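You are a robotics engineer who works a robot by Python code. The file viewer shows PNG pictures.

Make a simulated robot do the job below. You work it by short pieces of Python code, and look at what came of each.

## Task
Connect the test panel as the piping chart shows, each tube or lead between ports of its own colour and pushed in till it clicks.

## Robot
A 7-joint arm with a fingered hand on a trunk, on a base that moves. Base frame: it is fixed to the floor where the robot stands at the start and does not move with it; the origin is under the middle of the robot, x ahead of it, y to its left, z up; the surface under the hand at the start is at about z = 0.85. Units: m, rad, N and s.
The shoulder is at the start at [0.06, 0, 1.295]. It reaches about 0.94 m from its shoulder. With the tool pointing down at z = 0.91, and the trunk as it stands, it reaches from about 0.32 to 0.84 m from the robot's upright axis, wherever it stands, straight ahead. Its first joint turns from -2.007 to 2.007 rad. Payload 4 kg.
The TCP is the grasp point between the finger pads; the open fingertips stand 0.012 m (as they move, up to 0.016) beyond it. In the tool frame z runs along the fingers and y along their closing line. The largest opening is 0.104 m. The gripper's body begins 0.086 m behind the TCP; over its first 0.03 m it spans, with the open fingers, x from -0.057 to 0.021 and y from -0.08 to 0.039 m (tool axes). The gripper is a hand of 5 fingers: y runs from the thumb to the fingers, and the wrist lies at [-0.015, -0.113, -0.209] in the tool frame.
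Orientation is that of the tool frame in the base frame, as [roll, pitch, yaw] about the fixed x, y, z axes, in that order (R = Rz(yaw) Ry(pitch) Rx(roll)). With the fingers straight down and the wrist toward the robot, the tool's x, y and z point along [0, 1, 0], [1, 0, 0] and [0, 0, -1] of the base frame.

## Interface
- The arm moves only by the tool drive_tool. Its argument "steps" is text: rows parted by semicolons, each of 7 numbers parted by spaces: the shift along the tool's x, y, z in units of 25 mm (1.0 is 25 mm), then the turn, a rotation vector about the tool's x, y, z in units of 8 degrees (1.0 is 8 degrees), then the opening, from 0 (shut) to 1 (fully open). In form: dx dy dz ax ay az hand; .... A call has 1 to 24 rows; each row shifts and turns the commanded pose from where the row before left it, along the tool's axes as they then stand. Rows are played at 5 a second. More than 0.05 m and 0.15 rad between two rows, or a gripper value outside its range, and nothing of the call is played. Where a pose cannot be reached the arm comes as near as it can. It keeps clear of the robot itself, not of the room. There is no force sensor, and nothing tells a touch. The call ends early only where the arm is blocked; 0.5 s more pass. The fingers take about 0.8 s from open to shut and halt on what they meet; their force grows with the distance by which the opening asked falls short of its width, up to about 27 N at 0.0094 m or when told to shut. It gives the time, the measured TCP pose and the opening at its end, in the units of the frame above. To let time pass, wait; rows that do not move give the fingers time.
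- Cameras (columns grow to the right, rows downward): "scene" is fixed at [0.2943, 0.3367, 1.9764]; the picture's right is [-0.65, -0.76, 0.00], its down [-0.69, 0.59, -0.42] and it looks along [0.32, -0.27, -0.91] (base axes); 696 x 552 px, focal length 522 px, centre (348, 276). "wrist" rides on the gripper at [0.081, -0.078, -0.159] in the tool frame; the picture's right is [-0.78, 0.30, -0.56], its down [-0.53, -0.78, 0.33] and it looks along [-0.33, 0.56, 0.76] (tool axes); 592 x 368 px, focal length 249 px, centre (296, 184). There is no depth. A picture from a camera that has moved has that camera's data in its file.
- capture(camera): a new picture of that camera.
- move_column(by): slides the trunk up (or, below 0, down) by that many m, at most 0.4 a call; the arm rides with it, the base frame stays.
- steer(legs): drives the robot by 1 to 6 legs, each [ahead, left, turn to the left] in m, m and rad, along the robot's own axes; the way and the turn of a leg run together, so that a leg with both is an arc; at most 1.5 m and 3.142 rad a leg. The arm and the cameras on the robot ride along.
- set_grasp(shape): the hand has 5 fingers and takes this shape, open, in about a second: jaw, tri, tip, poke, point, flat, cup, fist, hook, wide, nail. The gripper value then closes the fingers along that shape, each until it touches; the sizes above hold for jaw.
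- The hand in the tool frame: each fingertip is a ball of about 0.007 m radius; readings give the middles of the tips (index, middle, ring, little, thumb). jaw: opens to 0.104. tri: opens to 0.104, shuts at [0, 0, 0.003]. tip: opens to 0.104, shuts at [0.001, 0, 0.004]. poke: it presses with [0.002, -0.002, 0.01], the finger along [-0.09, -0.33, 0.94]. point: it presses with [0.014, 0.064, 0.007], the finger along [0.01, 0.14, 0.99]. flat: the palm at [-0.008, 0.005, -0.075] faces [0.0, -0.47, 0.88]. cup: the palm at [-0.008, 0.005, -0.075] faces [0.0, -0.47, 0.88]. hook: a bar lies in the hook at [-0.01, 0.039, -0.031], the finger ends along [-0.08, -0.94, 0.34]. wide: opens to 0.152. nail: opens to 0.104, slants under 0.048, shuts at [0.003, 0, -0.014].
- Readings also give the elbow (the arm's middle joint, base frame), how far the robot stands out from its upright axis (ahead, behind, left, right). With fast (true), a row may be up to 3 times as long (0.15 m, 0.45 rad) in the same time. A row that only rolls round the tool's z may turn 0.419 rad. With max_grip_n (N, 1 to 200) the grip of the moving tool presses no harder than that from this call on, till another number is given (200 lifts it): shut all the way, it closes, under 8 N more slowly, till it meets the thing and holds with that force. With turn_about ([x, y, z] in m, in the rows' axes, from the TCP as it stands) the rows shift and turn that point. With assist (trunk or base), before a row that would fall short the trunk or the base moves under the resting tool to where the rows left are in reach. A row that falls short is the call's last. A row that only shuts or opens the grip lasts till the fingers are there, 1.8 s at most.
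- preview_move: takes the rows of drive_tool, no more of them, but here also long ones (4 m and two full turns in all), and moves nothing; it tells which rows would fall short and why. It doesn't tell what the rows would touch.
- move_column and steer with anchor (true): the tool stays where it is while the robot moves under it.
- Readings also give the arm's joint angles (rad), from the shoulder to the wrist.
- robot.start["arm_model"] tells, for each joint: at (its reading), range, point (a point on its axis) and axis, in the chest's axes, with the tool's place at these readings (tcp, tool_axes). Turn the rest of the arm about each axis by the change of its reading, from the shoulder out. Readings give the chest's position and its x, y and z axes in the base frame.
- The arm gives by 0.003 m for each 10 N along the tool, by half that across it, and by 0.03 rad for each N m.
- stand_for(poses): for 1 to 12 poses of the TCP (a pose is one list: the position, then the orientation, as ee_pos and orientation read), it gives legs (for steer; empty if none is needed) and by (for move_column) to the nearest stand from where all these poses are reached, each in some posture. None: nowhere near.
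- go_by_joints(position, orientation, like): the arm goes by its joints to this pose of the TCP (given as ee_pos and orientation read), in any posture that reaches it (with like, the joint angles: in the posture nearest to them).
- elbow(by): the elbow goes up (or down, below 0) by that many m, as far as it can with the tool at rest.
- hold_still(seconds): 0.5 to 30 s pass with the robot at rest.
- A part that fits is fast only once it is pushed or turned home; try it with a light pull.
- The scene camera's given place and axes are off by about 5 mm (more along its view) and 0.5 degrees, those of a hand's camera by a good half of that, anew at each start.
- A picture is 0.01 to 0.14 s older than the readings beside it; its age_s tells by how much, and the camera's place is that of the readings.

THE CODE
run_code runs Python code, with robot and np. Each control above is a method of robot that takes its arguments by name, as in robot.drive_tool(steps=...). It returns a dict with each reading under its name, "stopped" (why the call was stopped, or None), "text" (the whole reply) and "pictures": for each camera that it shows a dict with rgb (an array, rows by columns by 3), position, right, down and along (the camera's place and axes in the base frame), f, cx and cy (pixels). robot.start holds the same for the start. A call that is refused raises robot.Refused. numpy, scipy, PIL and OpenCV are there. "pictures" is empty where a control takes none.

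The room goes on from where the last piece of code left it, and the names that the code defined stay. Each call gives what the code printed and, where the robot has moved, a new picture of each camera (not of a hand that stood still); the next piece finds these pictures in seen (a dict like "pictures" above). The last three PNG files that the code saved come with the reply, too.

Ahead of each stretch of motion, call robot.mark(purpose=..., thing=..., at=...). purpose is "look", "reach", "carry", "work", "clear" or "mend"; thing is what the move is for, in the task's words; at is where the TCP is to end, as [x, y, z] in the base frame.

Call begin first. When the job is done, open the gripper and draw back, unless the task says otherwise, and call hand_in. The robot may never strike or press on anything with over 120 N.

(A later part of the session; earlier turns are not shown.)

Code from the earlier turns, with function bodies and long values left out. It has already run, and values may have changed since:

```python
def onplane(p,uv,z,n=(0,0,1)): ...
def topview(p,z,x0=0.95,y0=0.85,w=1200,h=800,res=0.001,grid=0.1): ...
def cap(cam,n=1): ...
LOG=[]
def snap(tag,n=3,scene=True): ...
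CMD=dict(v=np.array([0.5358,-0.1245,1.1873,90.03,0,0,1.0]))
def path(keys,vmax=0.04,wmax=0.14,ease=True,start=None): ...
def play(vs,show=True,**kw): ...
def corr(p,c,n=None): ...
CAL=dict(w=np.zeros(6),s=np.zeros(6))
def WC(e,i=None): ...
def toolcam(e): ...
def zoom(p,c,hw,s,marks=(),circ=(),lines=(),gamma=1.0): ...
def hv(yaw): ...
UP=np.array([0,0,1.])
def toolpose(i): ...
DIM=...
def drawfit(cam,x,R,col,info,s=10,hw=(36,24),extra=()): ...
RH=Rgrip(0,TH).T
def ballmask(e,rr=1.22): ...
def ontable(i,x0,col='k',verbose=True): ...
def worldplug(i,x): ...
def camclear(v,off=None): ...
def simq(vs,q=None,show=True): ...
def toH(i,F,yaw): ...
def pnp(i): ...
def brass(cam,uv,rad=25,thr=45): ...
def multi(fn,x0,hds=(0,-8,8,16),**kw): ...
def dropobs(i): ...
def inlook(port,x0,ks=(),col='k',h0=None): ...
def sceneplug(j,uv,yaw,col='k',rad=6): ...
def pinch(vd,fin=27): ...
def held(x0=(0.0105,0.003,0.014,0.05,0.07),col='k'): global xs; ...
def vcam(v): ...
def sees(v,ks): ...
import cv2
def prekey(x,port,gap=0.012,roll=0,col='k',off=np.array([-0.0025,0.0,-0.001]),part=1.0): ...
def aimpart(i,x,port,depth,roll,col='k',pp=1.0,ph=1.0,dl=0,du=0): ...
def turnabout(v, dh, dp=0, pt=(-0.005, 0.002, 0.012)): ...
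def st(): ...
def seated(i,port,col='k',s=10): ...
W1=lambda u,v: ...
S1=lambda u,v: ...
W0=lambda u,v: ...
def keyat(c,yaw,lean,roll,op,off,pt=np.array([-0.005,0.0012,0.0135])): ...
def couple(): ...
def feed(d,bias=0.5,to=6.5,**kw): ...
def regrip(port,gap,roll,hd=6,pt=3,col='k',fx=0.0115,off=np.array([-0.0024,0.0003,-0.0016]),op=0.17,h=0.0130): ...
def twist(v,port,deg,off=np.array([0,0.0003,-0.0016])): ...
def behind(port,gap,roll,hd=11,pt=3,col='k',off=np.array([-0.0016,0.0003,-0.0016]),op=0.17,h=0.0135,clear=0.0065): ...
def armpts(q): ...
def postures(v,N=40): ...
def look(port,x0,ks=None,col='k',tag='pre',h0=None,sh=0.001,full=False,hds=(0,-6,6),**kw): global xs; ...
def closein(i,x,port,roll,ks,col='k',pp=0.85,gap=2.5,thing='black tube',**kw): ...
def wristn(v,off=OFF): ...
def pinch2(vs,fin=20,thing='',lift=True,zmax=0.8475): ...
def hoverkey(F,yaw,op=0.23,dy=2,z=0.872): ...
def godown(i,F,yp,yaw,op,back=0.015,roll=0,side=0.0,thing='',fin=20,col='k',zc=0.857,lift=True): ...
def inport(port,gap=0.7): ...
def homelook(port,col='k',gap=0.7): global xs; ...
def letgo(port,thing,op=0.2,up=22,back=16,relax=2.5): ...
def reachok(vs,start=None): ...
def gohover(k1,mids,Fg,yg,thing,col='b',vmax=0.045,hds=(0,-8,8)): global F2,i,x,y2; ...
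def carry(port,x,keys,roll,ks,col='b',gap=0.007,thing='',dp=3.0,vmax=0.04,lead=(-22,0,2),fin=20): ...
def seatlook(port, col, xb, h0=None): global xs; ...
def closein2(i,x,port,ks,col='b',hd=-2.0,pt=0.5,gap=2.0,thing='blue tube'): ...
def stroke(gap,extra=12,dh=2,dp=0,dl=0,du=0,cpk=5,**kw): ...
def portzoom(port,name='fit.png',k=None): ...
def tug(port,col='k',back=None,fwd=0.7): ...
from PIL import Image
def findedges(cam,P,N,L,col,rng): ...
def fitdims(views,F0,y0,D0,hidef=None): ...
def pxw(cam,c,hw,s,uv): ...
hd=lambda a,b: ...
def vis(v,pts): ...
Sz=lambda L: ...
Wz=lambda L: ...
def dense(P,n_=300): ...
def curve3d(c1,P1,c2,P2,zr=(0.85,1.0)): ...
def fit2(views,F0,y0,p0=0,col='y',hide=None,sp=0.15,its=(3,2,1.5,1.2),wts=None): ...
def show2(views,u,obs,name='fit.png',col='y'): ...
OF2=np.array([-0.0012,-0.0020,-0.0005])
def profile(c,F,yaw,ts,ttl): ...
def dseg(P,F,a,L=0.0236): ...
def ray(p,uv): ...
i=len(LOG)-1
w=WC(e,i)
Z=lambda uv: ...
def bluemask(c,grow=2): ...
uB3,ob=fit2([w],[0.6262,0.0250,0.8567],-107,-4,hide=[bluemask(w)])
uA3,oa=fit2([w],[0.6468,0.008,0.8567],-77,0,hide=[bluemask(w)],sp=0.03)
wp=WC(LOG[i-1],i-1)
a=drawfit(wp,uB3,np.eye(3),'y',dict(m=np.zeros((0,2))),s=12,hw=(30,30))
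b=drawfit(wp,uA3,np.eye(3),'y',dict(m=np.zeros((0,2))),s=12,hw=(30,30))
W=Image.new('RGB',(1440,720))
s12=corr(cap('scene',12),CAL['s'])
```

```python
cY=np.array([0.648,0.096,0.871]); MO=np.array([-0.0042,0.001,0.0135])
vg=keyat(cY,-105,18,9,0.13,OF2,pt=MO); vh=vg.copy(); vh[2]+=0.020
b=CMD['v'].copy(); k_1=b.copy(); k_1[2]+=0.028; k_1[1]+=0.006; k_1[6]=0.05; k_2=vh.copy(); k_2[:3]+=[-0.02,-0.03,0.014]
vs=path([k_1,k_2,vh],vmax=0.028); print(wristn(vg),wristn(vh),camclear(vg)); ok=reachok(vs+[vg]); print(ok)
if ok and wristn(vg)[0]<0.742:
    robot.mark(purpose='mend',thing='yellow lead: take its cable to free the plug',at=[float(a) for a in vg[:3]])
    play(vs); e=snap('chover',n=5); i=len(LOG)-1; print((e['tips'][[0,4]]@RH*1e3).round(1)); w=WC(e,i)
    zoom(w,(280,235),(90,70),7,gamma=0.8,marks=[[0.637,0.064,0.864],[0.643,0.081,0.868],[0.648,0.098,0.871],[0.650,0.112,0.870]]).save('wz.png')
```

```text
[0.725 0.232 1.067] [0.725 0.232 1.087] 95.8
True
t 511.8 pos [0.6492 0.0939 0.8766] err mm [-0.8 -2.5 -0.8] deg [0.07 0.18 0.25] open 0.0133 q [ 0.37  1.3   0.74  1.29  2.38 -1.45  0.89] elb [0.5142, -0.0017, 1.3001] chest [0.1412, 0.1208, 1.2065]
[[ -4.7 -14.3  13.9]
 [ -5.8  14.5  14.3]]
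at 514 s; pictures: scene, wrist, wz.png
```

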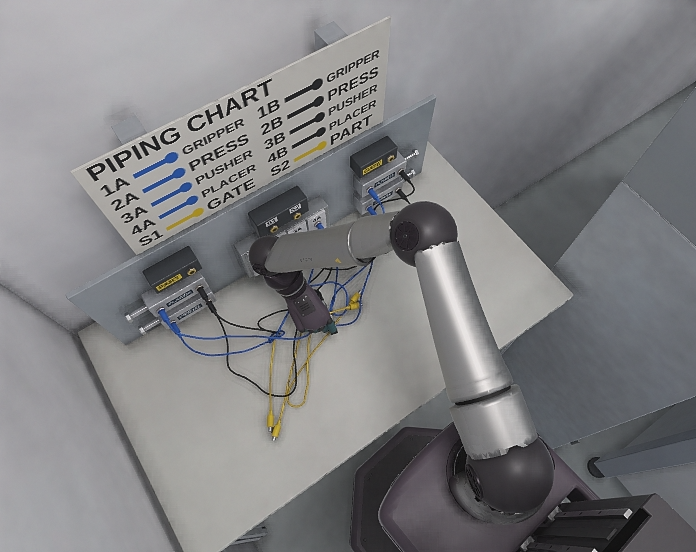

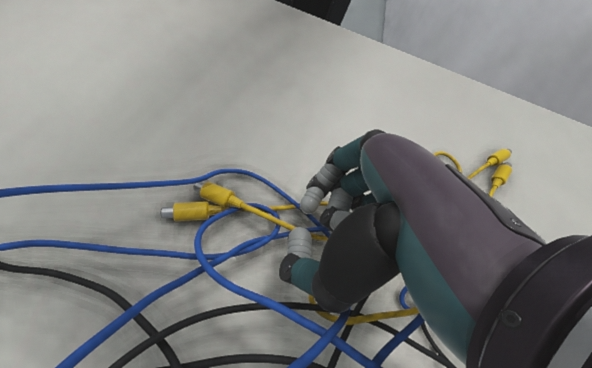

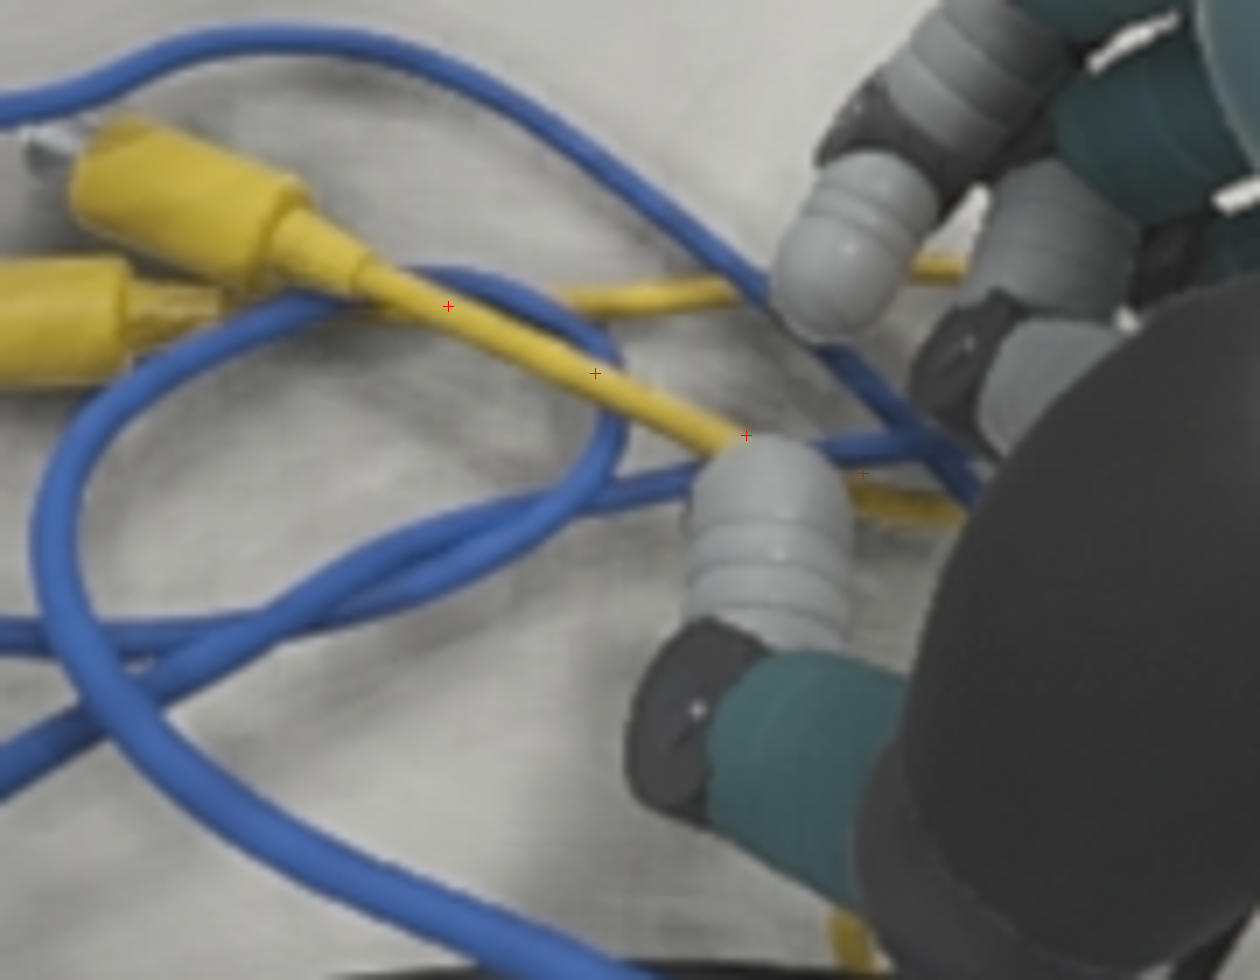

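```python
Sz=lambda L:np.array(L,float)/16+[293,286]; Wz=lambda L:np.array(L,float)/7+[190,165]
C={'YB':([(900,348),(780,380),(690,402),(600,437),(540,462),(480,500),(430,538)],[(290,225),(370,278),(480,330),(600,388),(720,445),(800,478),(870,500),(960,510),(1030,510)]),
'B2':([(690,115),(650,220),(615,350),(575,420),(520,515),(470,565)],[(0,780),(150,690),(270,622),(370,555),(480,520),(620,495),(690,480),(830,452),(920,440),(1000,425)]),
'B3':([(870,200),(865,310),(855,400),(800,460),(740,472),(680,462),(640,410),(620,330)],[(55,540),(85,430),(160,370),(300,310),(440,275),(530,305),(600,350),(615,420),(580,490),(480,545),(380,595),(270,622),(140,638)]),
'B4':([(1050,490),(980,570),(880,610),(760,630),(640,632),(520,615),(440,592)],[(0,112),(100,88),(200,45),(300,35),(400,52),(500,100),(620,185),(740,280),(850,375),(960,485),(1010,540)])}
for k,(a,b) in C.items():
    print(k); 
    for r in curve3d(s12,Sz(a),w,Wz(b),zr=(0.848,0.91)): print('  ',r)
wd=WC(LOG[i-1],i-1)
uB4,ob=fit2([w,wd],uB3[:3],-104,-3,hide=[bluemask(w),bluemask(wd)]); show2([w,wd],uB4,ob,'b2.png')
Zd=lambda L:np.array(L,float)/9+[302,268]
print('B4 front'); 
for r in curve3d(wd,Zd([(0,785),(200,660),(400,520),(560,405),(660,290),(715,160),(800,85),(880,38)]),w,np.array([(0,193),(50,189),(100,186),(150,184),(190,181),(205,177),(218,171.4),(233,170),(247,172.4),(261,179),(278,191)],float),zr=(0.848,0.95)): print('  ',r)
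p,R=toolpose(i); print('tips',p+R@e['tips'][0],p+R@e['tips'][4],p-CMD['v'][:3])
```

```text
YB
   [[0.631, 0.046, 0.863]]
   [[0.638, 0.063, 0.865]]
   [[0.643, 0.076, 0.868]]
   [[0.647, 0.089, 0.869]]
   [[0.65, 0.098, 0.869]]
   [[0.651, 0.107, 0.867]]
   [[0.652, 0.116, 0.865]]
B2
   [[0.677, 0.047, 0.868]]
   [[0.665, 0.065, 0.879]]
   [[0.658, 0.077, 0.863]]
   [[0.654, 0.088, 0.861]]
   [[0.649, 0.103, 0.859]]
   [[0.646, 0.114, 0.864]]
B3
   [[0.65, 0.036, 0.869]]
   [[0.64, 0.045, 0.859]]
   [[0.633, 0.053, 0.851]]
   [[0.631, 0.066, 0.853]]
   [[0.634, 0.074, 0.857]]
   [[0.639, 0.081, 0.863]]
   [[0.645, 0.083, 0.872]]
   [[0.661, 0.074, 0.86], [0.66, 0.074, 0.861], [0.651, 0.081, 0.888]]
B4
   [[0.603, 0.042, 0.854]]
   [[0.602, 0.056, 0.85]]
   [[0.607, 0.071, 0.849]]
   [[0.616, 0.086, 0.85]]
   [[0.625, 0.1, 0.853]]
   [[0.637, 0.113, 0.86]]
   [[0.645, 0.12, 0.865]]
[0.625  0.0232 0.8568] [-106.3   -7.2] [45, 30]
B4 front
   [[0.652, -0.028, 0.907]]
   [[0.646, -0.016, 0.9]]
   [[0.639, -0.003, 0.891]]
   [[0.633, 0.01, 0.883]]
   [[0.625, 0.02, 0.875]]
   [[0.616, 0.028, 0.867]]
   [[0.609, 0.036, 0.864], [0.609, 0.036, 0.865]]
   [[0.604, 0.047, 0.856], [0.604, 0.046, 0.857]]
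tips [0.6328 0.1024 0.8883] [0.6605 0.0962 0.8933] [-0.0018  0.0001 -0.0014]
at 514 s; pictures: b2.png
```

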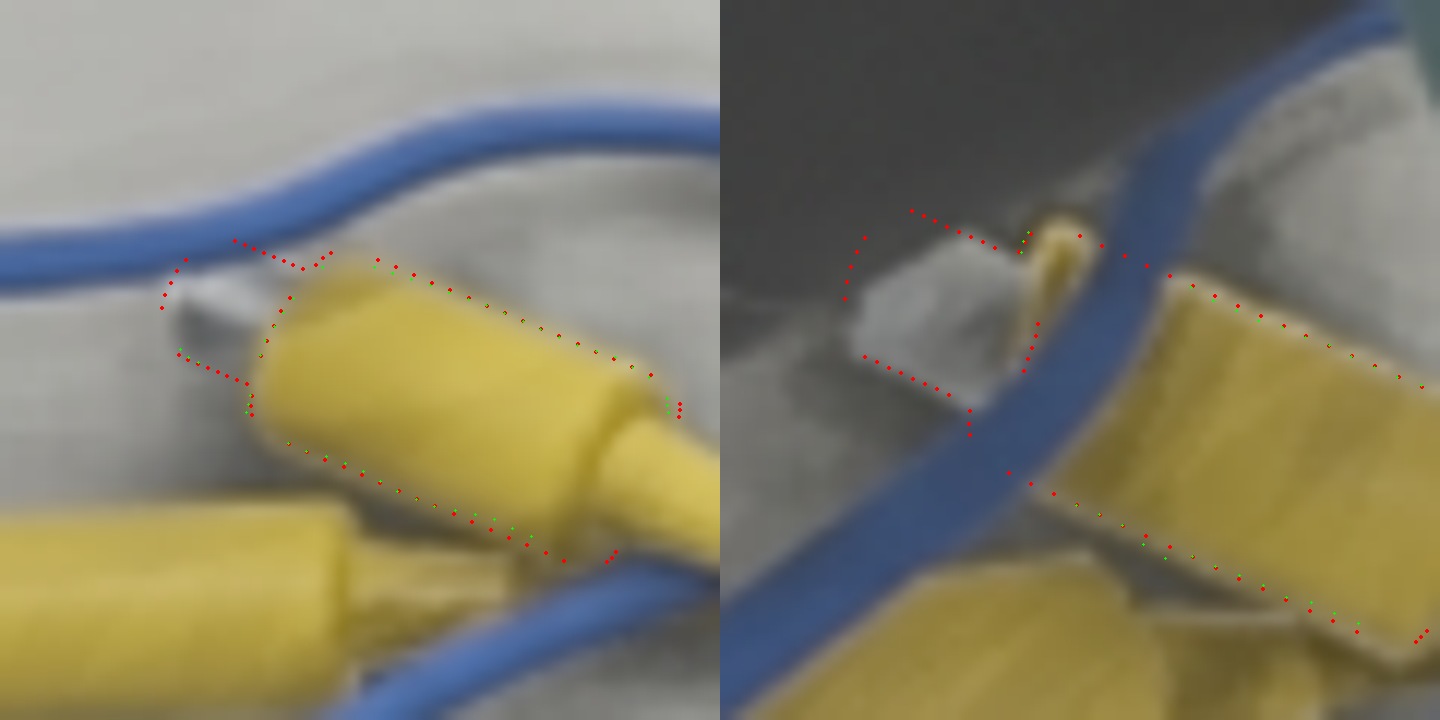

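```python
v1=CMD['v'].copy(); v1[:3]+=[0.0033,-0.0008,-0.010]; v2=v1.copy(); v2[2]-=0.0110
robot.mark(purpose='mend',thing='yellow lead: take its cable to free the plug',at=[float(a) for a in v2[:3]])
play(path([v1,v2],vmax=0.010)); v3=v2.copy(); v3[6]=0; play([v3],max_grip_n=12,show=False)
v4=v3.copy(); v4[:3]+=[-0.004,0,0.026]; play(path([v4],vmax=0.012))
e=snap('cheld',n=5); i=len(LOG)-1; print((e['tips'][[0,4]]@RH*1e3).round(1)); w=WC(e,i)
zoom(w,(280,235),(90,70),7,gamma=0.8).save('wz.png')
```

```text
t 515.6 pos [0.6519 0.094  0.8555] err mm [-1.4 -1.6 -0.9] deg [-0.04  0.21  0.31] open 0.0133 q [ 0.36  1.34  0.72  1.25  2.37 -1.44  0.88] elb [0.5195, -0.0008, 1.2848] chest [0.1413, 0.1209, 1.2065]
t 518.5 pos [0.647  0.0939 0.8803] err mm [-2.3 -1.7 -2.1] deg [-0.08  0.11  0.28] open 0.0 q [ 0.38  1.28  0.74  1.3   2.38 -1.46  0.89] elb [0.508, -0.0043, 1.3041] chest [0.1412, 0.1209, 1.2064]
[[-3.5 -3.7 13.6]
 [-4.7  9.  13.7]]
at 521 s; pictures: scene, wrist, wz.png
```

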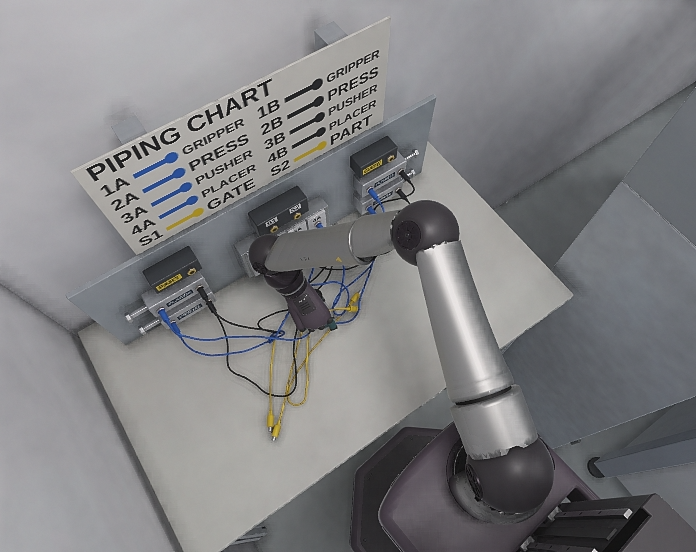

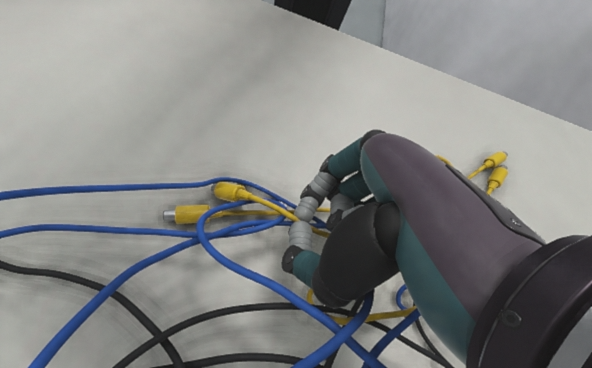

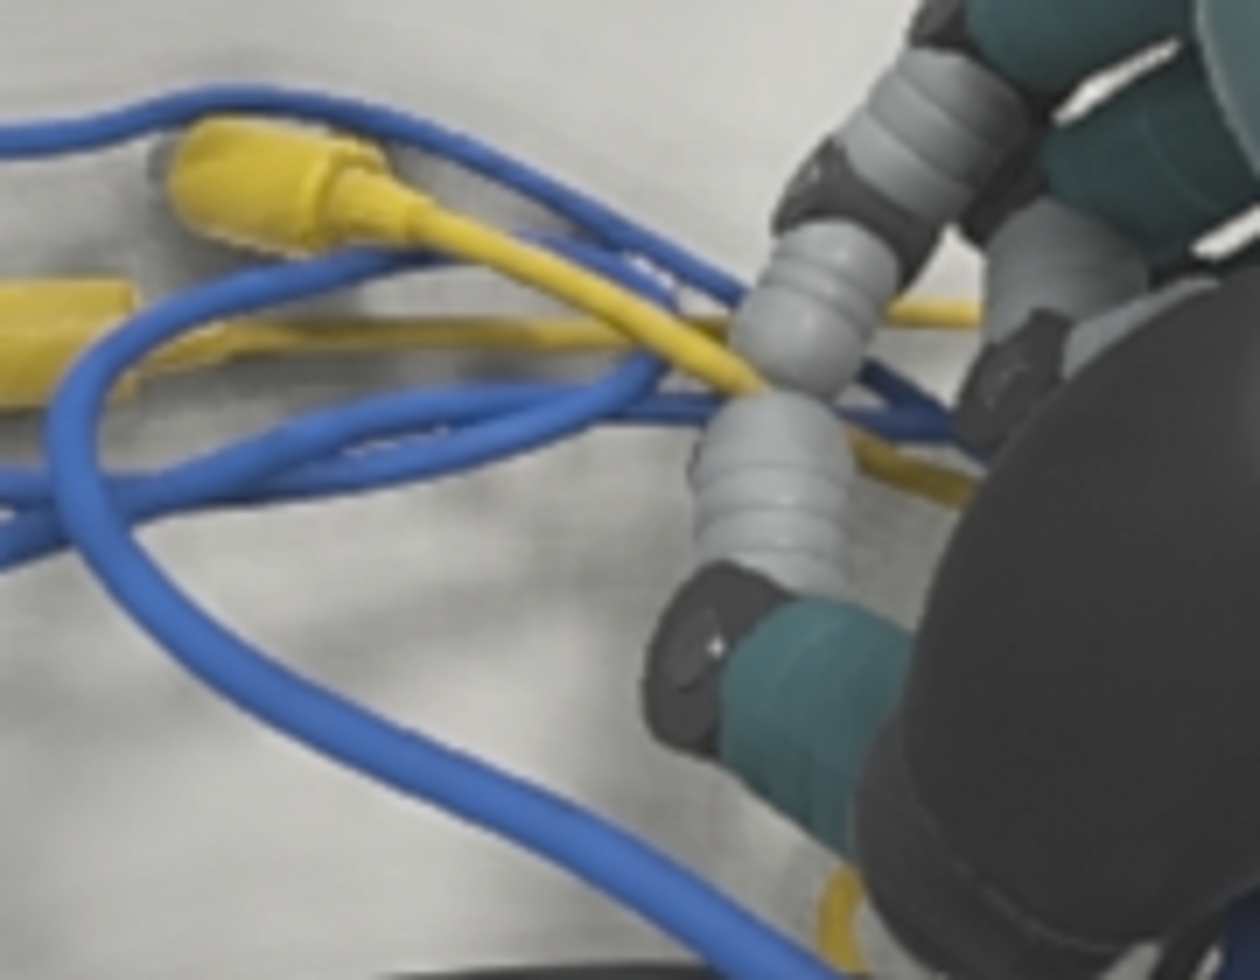

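```python
K=[keyat([0.637,0.092,0.928],-105,18,9,0,OF2,pt=MO),keyat([0.585,0.052,0.935],-110,22,5,0,OF2,pt=MO),keyat([0.553,0.026,0.905],-113,25,2,0,OF2,pt=MO),keyat([0.560,0.043,0.864],-113,26,0,0,OF2,pt=MO)]
vs=path(K,vmax=0.022); ok=reachok(vs); print(ok,max(wristn(v)[0] for v in vs))
if ok:
    robot.mark(purpose='mend',thing='yellow lead: lay its plug on open table',at=[float(a) for a in K[-1][:3]])
    play(vs); e=snap('claid',n=5); i=len(LOG)-1; print((e['tips'][[0,4]]@RH*1e3).round(1)); w=WC(e,i)
    zoom(w,(270,225),(90,70),7,gamma=0.8).save('wz.png')
```

```text
True 0.723
t 527.6 pos [0.5579 0.0397 0.849 ] err mm [-1.1 -2.7 -1.7] deg [-0.13  0.02 -0.14] open 0.0 q [ 0.48  1.33  0.64  1.42  2.43 -1.47  0.98] elb [0.5015, -0.0331, 1.2895] chest [0.141, 0.1205, 1.2065]
[[ -3.6   3.9  17.7]
 [-12.    3.   12.6]]
at 530 s; pictures: scene, wrist, wz.png
```

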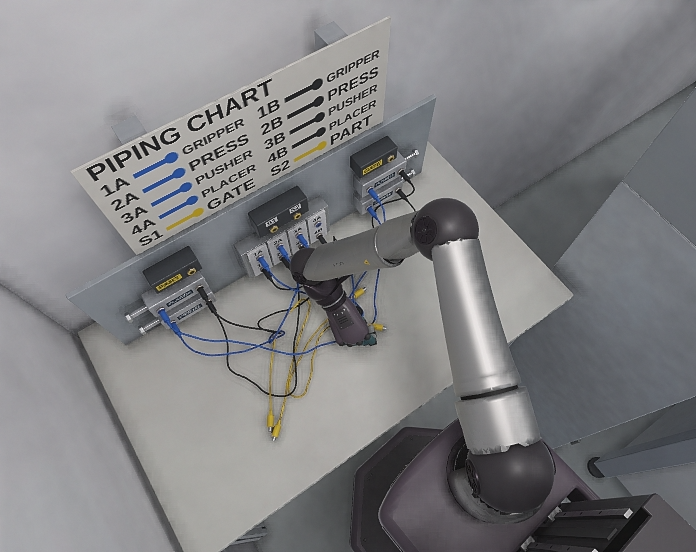

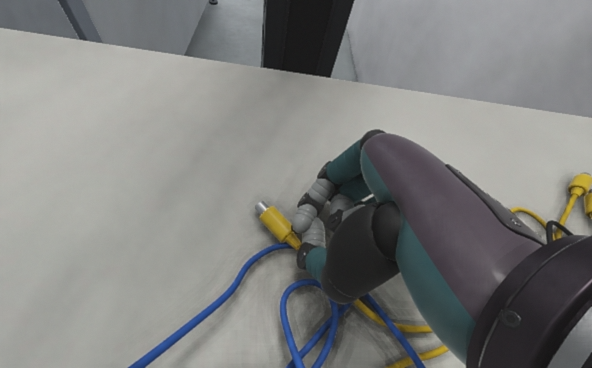

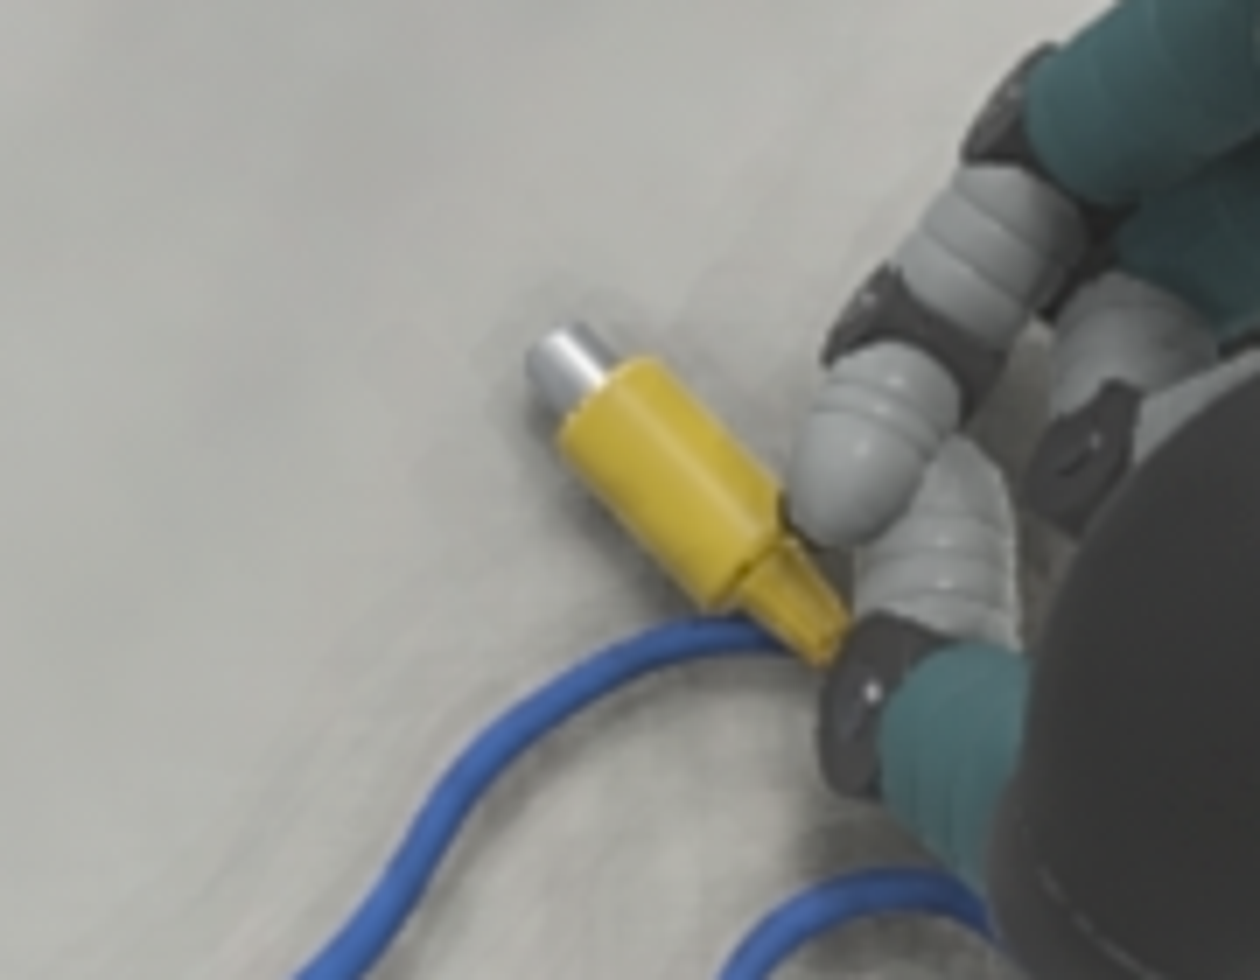

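```python
Z=lambda uv:np.array(uv)/7+[180,155]
F0=onplane(w,Z((608,400)),0.8567); R0=onplane(w,Z((745,560)),0.8567); print(F0,hd(F0,R0))
uB5,ob=fit2([w],F0,hd(F0,R0),0,hide=[lambda uv:bluemask(w)(uv)|ballmask(e)(uv)],sp=0.06); show2([w],uB5,ob,'b2.png')
uD,_=fitdims([w],uB5[:3],np.degrees(uB5[3]),DIM['y'])
topview(w,0.853,x0=0.66,y0=0.14,w=1100,h=800,res=0.0002,grid=0.02).save('top.png')
s12=corr(cap('scene',10),CAL['s']); topview(s12,0.857,x0=0.82,y0=0.42,w=1300,h=850,res=0.0004,grid=0.05).save('top2.png')
```

```text
[0.5484 0.0195 0.8567] -144.0012732569188
[0.5488 0.0194 0.8566] [-140.7    0.2] [45]
[0.5487 0.0195] -141.3 [ 4.12 14.35  6.59 24.3 ] {np.str_('body'): (29, -0.01, 0.07), np.str_('front'): (6, -0.19, 0.24), np.str_('tip'): (6, 0.0, 0.01), np.str_('rim'): (5, 0.18, 0.11), np.str_('rear'): (3, 0.0, 0.27)}
at 534 s; pictures: b2.png, top.png, top2.png
```

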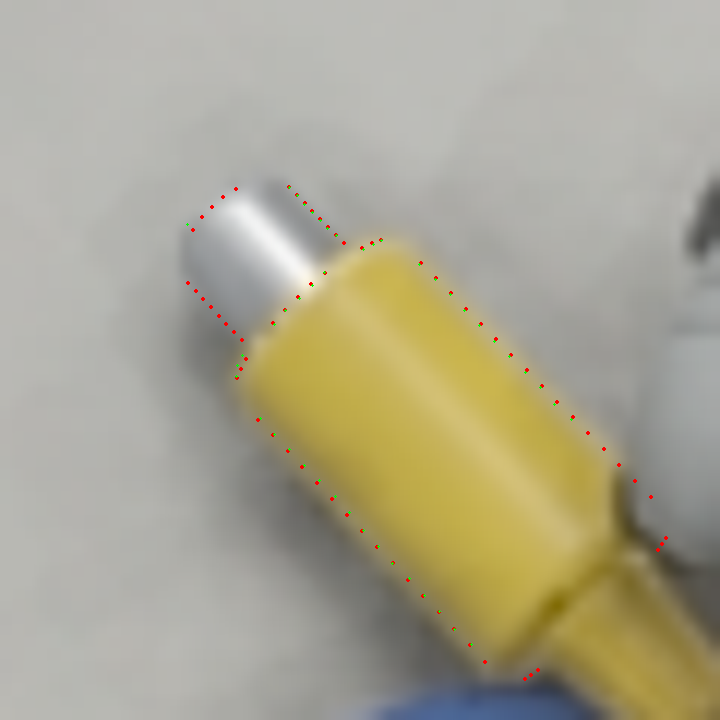

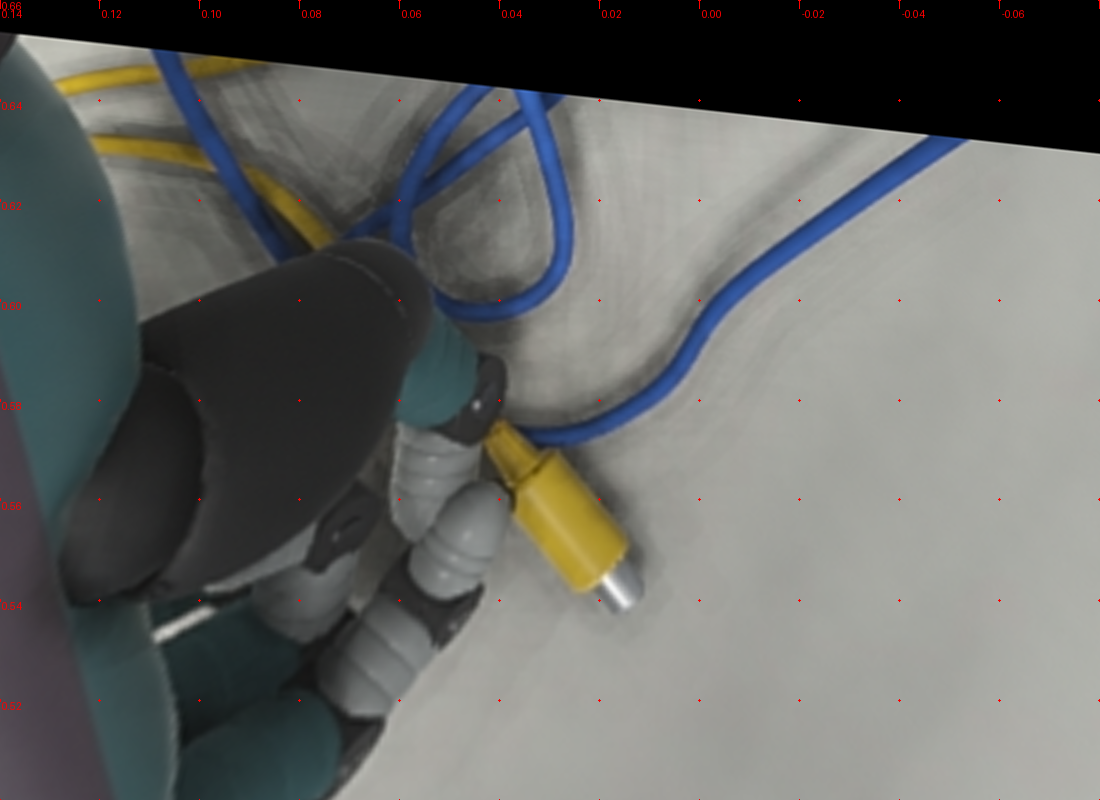

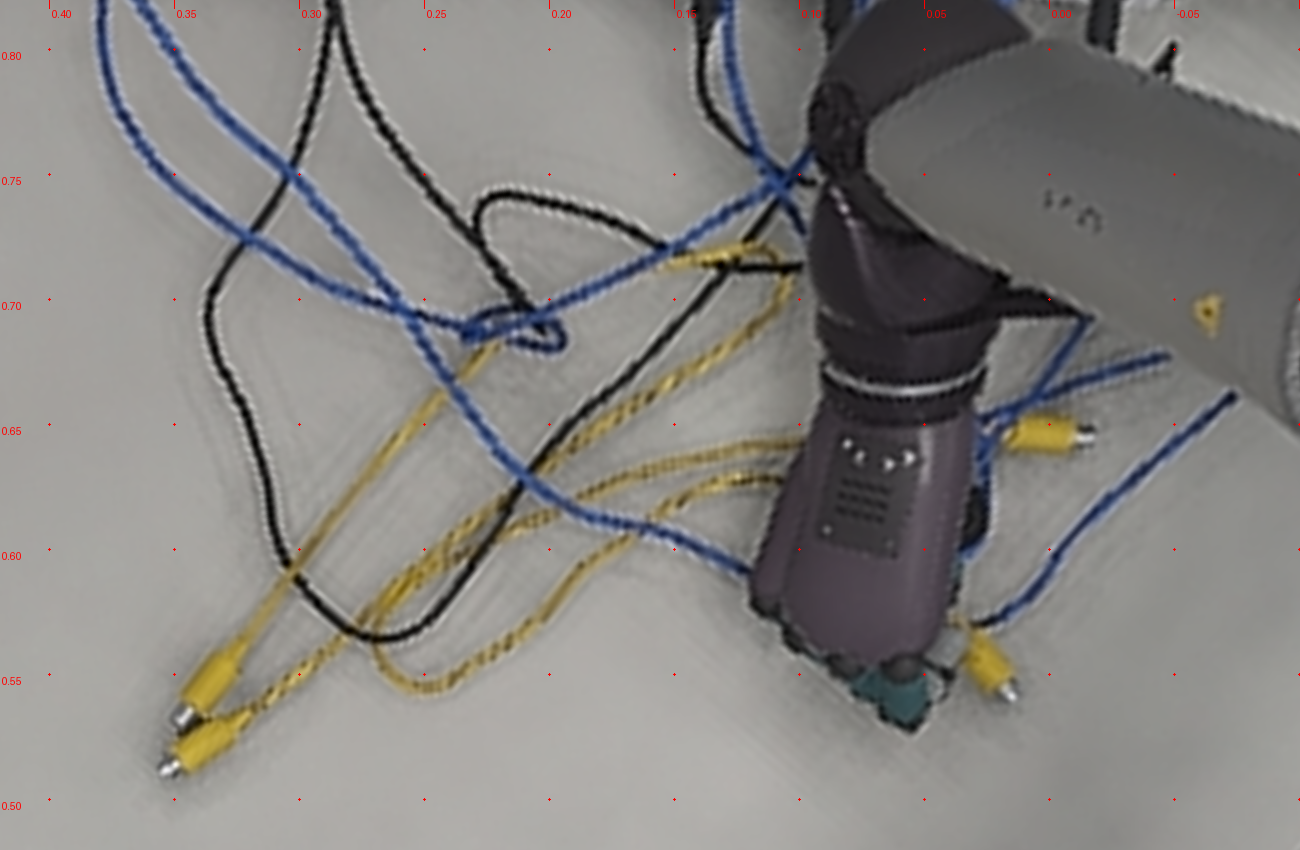

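```python
Fg=uB5[:3].copy(); yg=np.degrees(uB5[3])
hov=keyat(Fg-hv(yg)*0.012,-138,30,0,0.25,OF2); hov[2]=0.873
k_1=CMD['v'].copy(); k_1[2]+=0.014; k_1[6]=0.12; k_2=hov.copy(); k_2[2]+=0.003; k_2[3]=-128
vd=hov.copy(); vd[2]=0.844
vs=path([k_1,k_2,hov],vmax=0.02); ok=reachok(vs+[vd]); print(ok,wristn(vd),simq(vs+[vd],show=False)[-1].round(2))
if ok:
    robot.mark(purpose='reach',thing='yellow lead, plug for S1',at=[float(a) for a in vd[:3]])
    play(vs,max_grip_n=200); e=snap('hover',n=5); i=len(LOG)-1; w=WC(e,i); print((e['tips'][[0,4]]@RH*1e3).round(1))
    x,info=multi(lambda u:ontable(i,u,'y'),toH(i,Fg,yg),hds=(0,-6,6)); F2,y2=worldplug(i,x); print(F2,y2)
    drawfit(toolcam(e),x,RH,'y',info,s=8,hw=(60,45)).save('fit.png')
```

```text
True [0.708 0.099 1.017] [ 0.73  1.55  0.94  1.29  2.3  -1.63  1.35]
t 537.6 pos [0.5533 0.0252 0.8737] err mm [-1.5 -1.4  0.7] deg [-0.22  0.29  0.07] open 0.0262 q [ 0.62  1.34  0.7   1.34  2.58 -1.53  1.22] elb [0.475, -0.0782, 1.2852] chest [0.1415, 0.1189, 1.2035]
[[ -5.5 -20.9  13. ]
 [ -5.1  21.1  14.8]]
fit [ 11.1   5.5 -16.5] [-0.1 -0.3] {'end': (1, 0.35), 'body': (19, 0.0), 'front': (6, 0.04), 'tip': (10, 0.03), 'rim': (5, -0.47), 'rear': (3, -0.3)}
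[0.5474 0.0148 0.8567] -137.9787781802716
at 538 s; pictures: scene, wrist, fit.png
```

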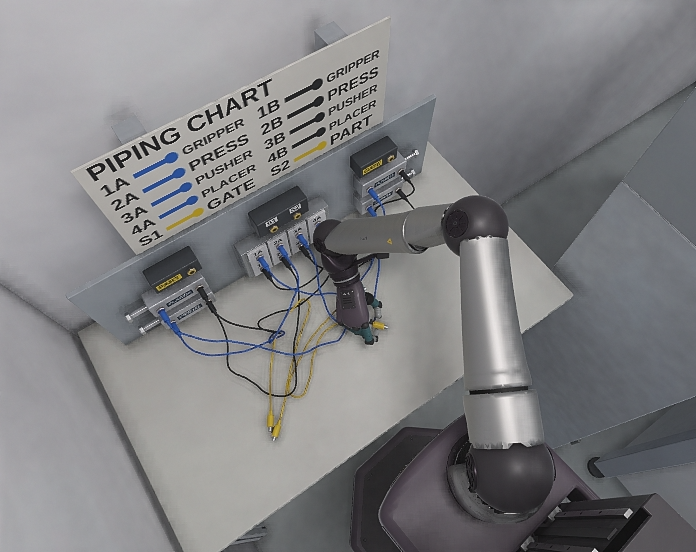

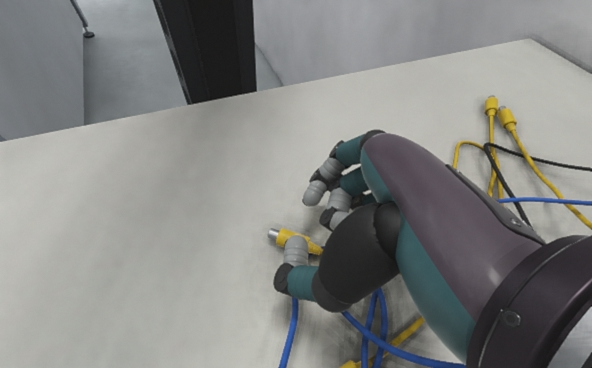

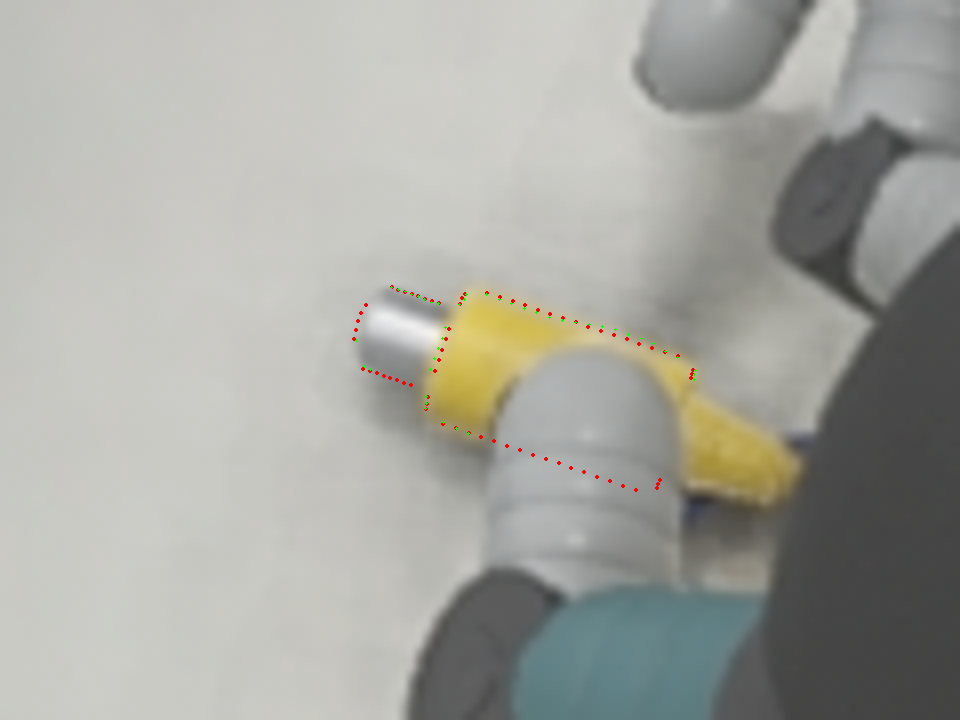

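```python
for uv in ((295,300),(293,320),(288,345)):
    P=onplane(w,np.array(uv),0.852)-F2; print((np.array([P@hv(y2),P@np.cross(UP,hv(y2))])*1e3).round(1))
p,R=toolpose(i); off=p-CMD['v'][:3]
def dk(back,z): c=F2-hv(y2)*back; c[2]=z; return keyat(c,-138,30,0,0.25,off)
vs=path([dk(0.012,0.869),dk(0.0125,0.858),dk(0.0168,0.857)],vmax=0.010)
robot.mark(purpose='reach',thing='yellow lead, plug for S1',at=[float(a) for a in vs[-1][:3]])
if pinch2(vs,20): i,x=held((0.0118,0.0023,0.0125,0.02,0.0),'y')
```

```text
[-26.5  39.7]
[-29.   52.1]
[-30.3  66.7]
t 539.2 pos [0.5569 0.0199 0.8445] err mm [-1.2 -3.9  1.1] deg [-0.04  0.23  0.01] open 0.0265 q [ 0.61  1.41  0.68  1.28  2.55 -1.52  1.2 ] elb [0.486, -0.0753, 1.2615] chest [0.142, 0.1189, 1.2029]
t 541.6 pos [0.5574 0.0213 0.861 ] err mm [-0.7 -2.5 -0.4] deg [-0.04  0.23  0.13] open 0.0063 q [ 0.61  1.37  0.69  1.31  2.57 -1.53  1.21] elb [0.4794, -0.0794, 1.2726] chest [0.1429, 0.1194, 1.2046]
Traceback (most recent call last):
  File "code341", line 7, in <module>
    if pinch2(vs,20): i,x=held((0.0118,0.0023,0.0125,0.02,0.0),'y')
                          ~~~~^^^^^^^^^^^^^^^^^^^^^^^^^^^^^^^^^^^^^
  File "code108", line 11, in held
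    x,info=multi(lambda u:hand(i,u,col,h0=0.0128,sh=0.002),x0,hds=(0,-7,7)); print('tips',(e['tips'][[0,4]]@RH*1e3).round(1).tolist(),'op',e['op'])
           ~~~~~^^^^^^^^^^^^^^^^^^^^^^^^^^^^^^^^^^^^^^^^^^^^^^^^^^^^^^^^^^^
  File "code100", line 10, in multi
    _,x,info=best; print('fit',(x[:3]*1e3).round(1),np.degrees(x[3:]).round(1),{str(k):v for k,v in info['res'].items()}); return x,info
    ^^^^^^^^
TypeError: cannot unpack non-iterable NoneType object
at 542 s; pictures: scene, wrist
```

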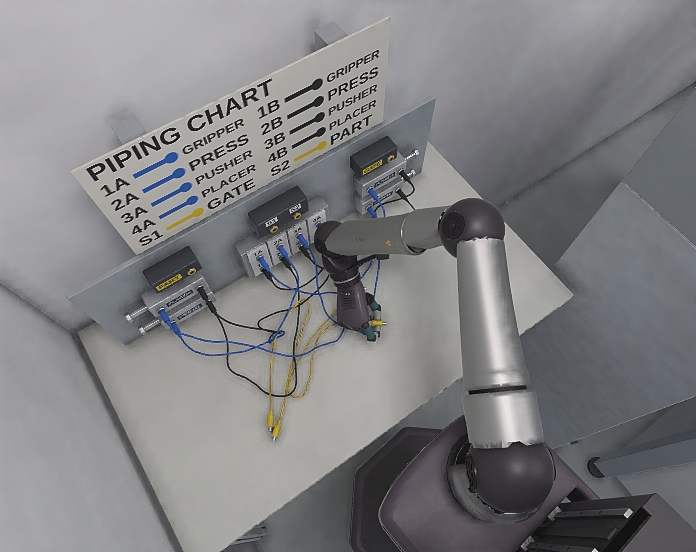

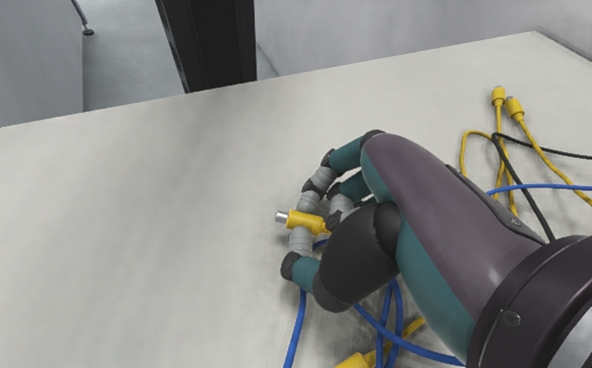

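```python
i,x=held((0.0055,0.002,0.0125,0.02,0.0),'y')
```

```text
fit [ 6.6  2.7 13.2] [ 5.2 -0.2] {'end': (5, -0.26), 'body': (7, -0.34), 'front': (6, 0.12), 'tip': (16, 0.2), 'rim': (5, -0.08), 'rear': (6, -0.02)}
tips [[-2.6, -9.8, 13.4], [-6.0, 12.7, 14.1]] op 0.0063
at 542 s; pictures: fit.png
```

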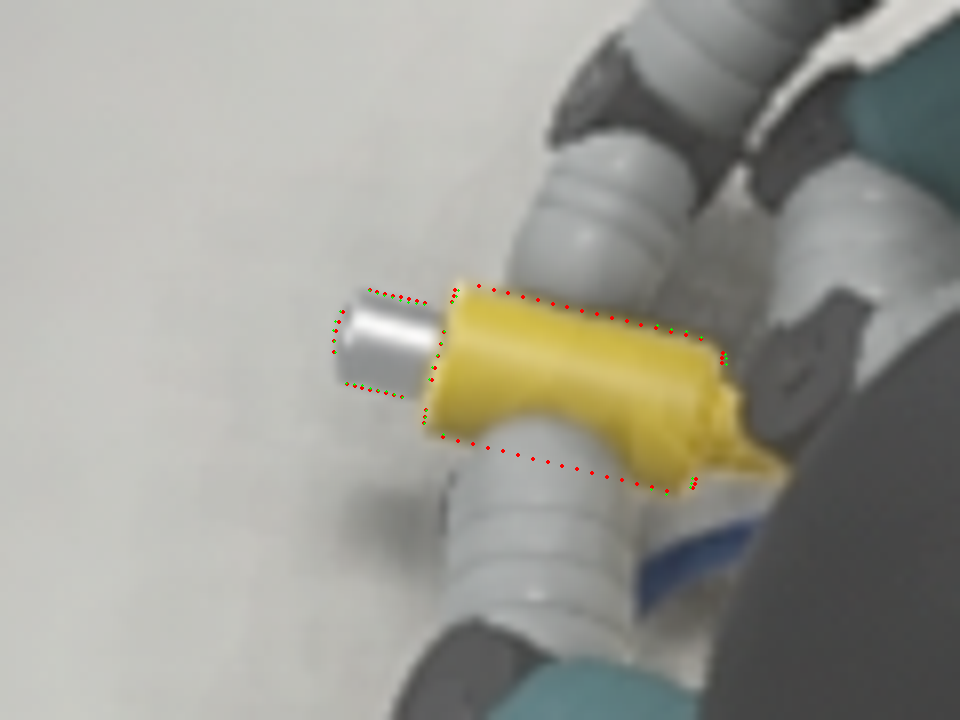

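```python
b=CMD['v'].copy(); v1=b.copy(); v1[2]-=0.0165; v2=v1.copy(); v2[6]=0.2; v2[2]+=0.0005
robot.mark(purpose='mend',thing='yellow lead, plug for S1: grip further back',at=[float(a) for a in v1[:3]])
play(path([v1],vmax=0.010)+[v2],max_grip_n=200); e=snap('regrip',n=5); i=len(LOG)-1; print((e['tips'][[0,4]]@RH*1e3).round(1))
x,info=multi(lambda u:ontable(i,u,'y'),np.r_[0.0066,0.0025,0.012,x[3],0],hds=(0,-6,6)); F2,y2=worldplug(i,x); print(F2,y2)
drawfit(toolcam(e),x,RH,'y',info,s=8,hw=(60,45)).save('fit.png')
```

```text
t 543.6 pos [0.557  0.0215 0.8443] err mm [-1.1 -2.3 -1.1] deg [0.04 0.15 0.01] open 0.0223 q [ 0.61  1.41  0.68  1.28  2.56 -1.52  1.2 ] elb [0.4821, -0.078, 1.2607] chest [0.1426, 0.1196, 1.2047]
[[ -4.4 -18.1  13. ]
 [ -5.5  20.1  15.4]]
fit [ 7.6  1.1 11.2] [ 3.4 -0. ] {'end': (2, -0.09), 'body': (32, -0.05), 'front': (6, 0.26), 'tip': (8, -0.06), 'rim': (5, 0.33), 'rear': (6, 0.48)}
[0.5515 0.0171 0.8566] -134.505104960576
at 544 s; pictures: scene, wrist, fit.png
```

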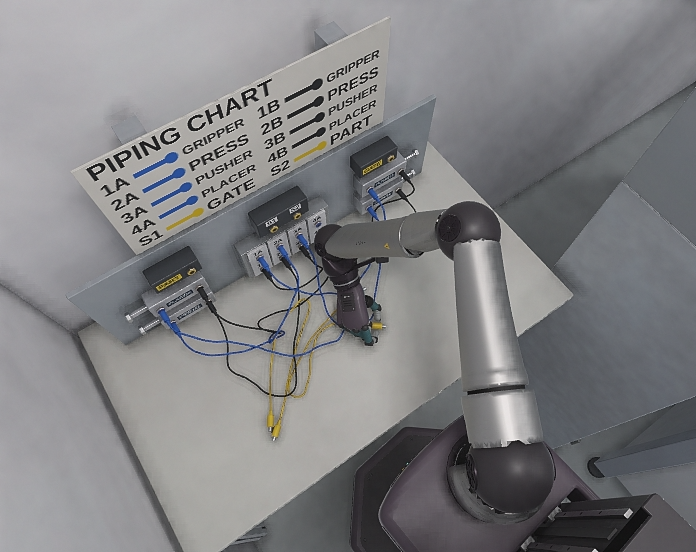

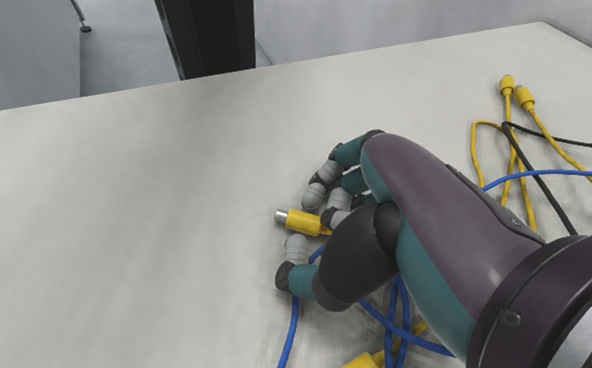

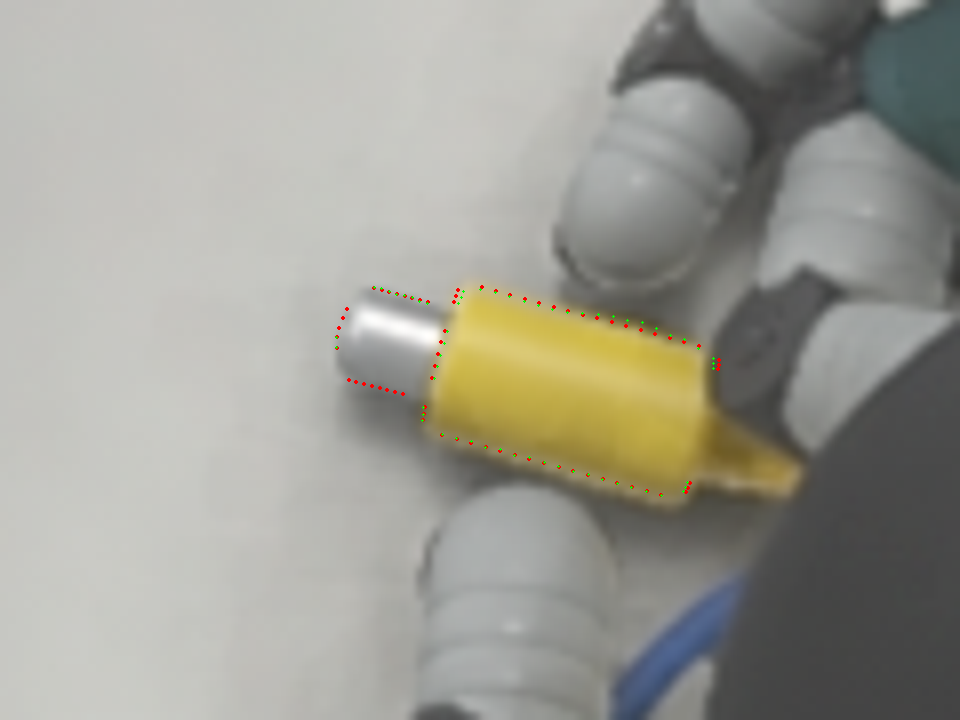

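```python
b=CMD['v'].copy(); b[3]=-137; v1=b.copy(); v1[:3]-=hv(-136)*0.003; v1[2]+=0.0012; v2=b.copy(); v2[:3]-=hv(-136)*0.0052; v2[2]-=0.0008
robot.mark(purpose='reach',thing='yellow lead, plug for S1',at=[float(a) for a in v2[:3]])
if pinch2([v1,v2],20): i,x=held((0.0115,0.0025,0.0128,0.05,0.0),'y')
```

```text
t 544.8 pos [0.5605 0.0254 0.8445] err mm [-1.4 -2.  -0.1] deg [ 0.12 -0.01  0.02] open 0.0217 q [ 0.59  1.41  0.68  1.27  2.55 -1.52  1.2 ] elb [0.4884, -0.0716, 1.2617] chest [0.1417, 0.1192, 1.2039]
t 547.3 pos [0.5609 0.025  0.8609] err mm [-1.  -2.4 -1.7] deg [ 0.12  0.06 -0.07] open 0.006 q [ 0.6   1.37  0.69  1.3   2.56 -1.54  1.2 ] elb [0.4827, -0.0726, 1.2734] chest [0.1422, 0.1193, 1.2038]
fit [8.8 1.3 8.7] [5.7 0.7] {'end': (2, -0.34), 'body': (7, 0.07), 'front': (6, 0.15), 'tip': (16, 0.01), 'rim': (5, -0.05), 'rear': (3, 0.08)}
tips [[-3.4, -8.6, 13.3], [-5.6, 14.5, 13.6]] op 0.006
at 547 s; pictures: scene, wrist, fit.png
```

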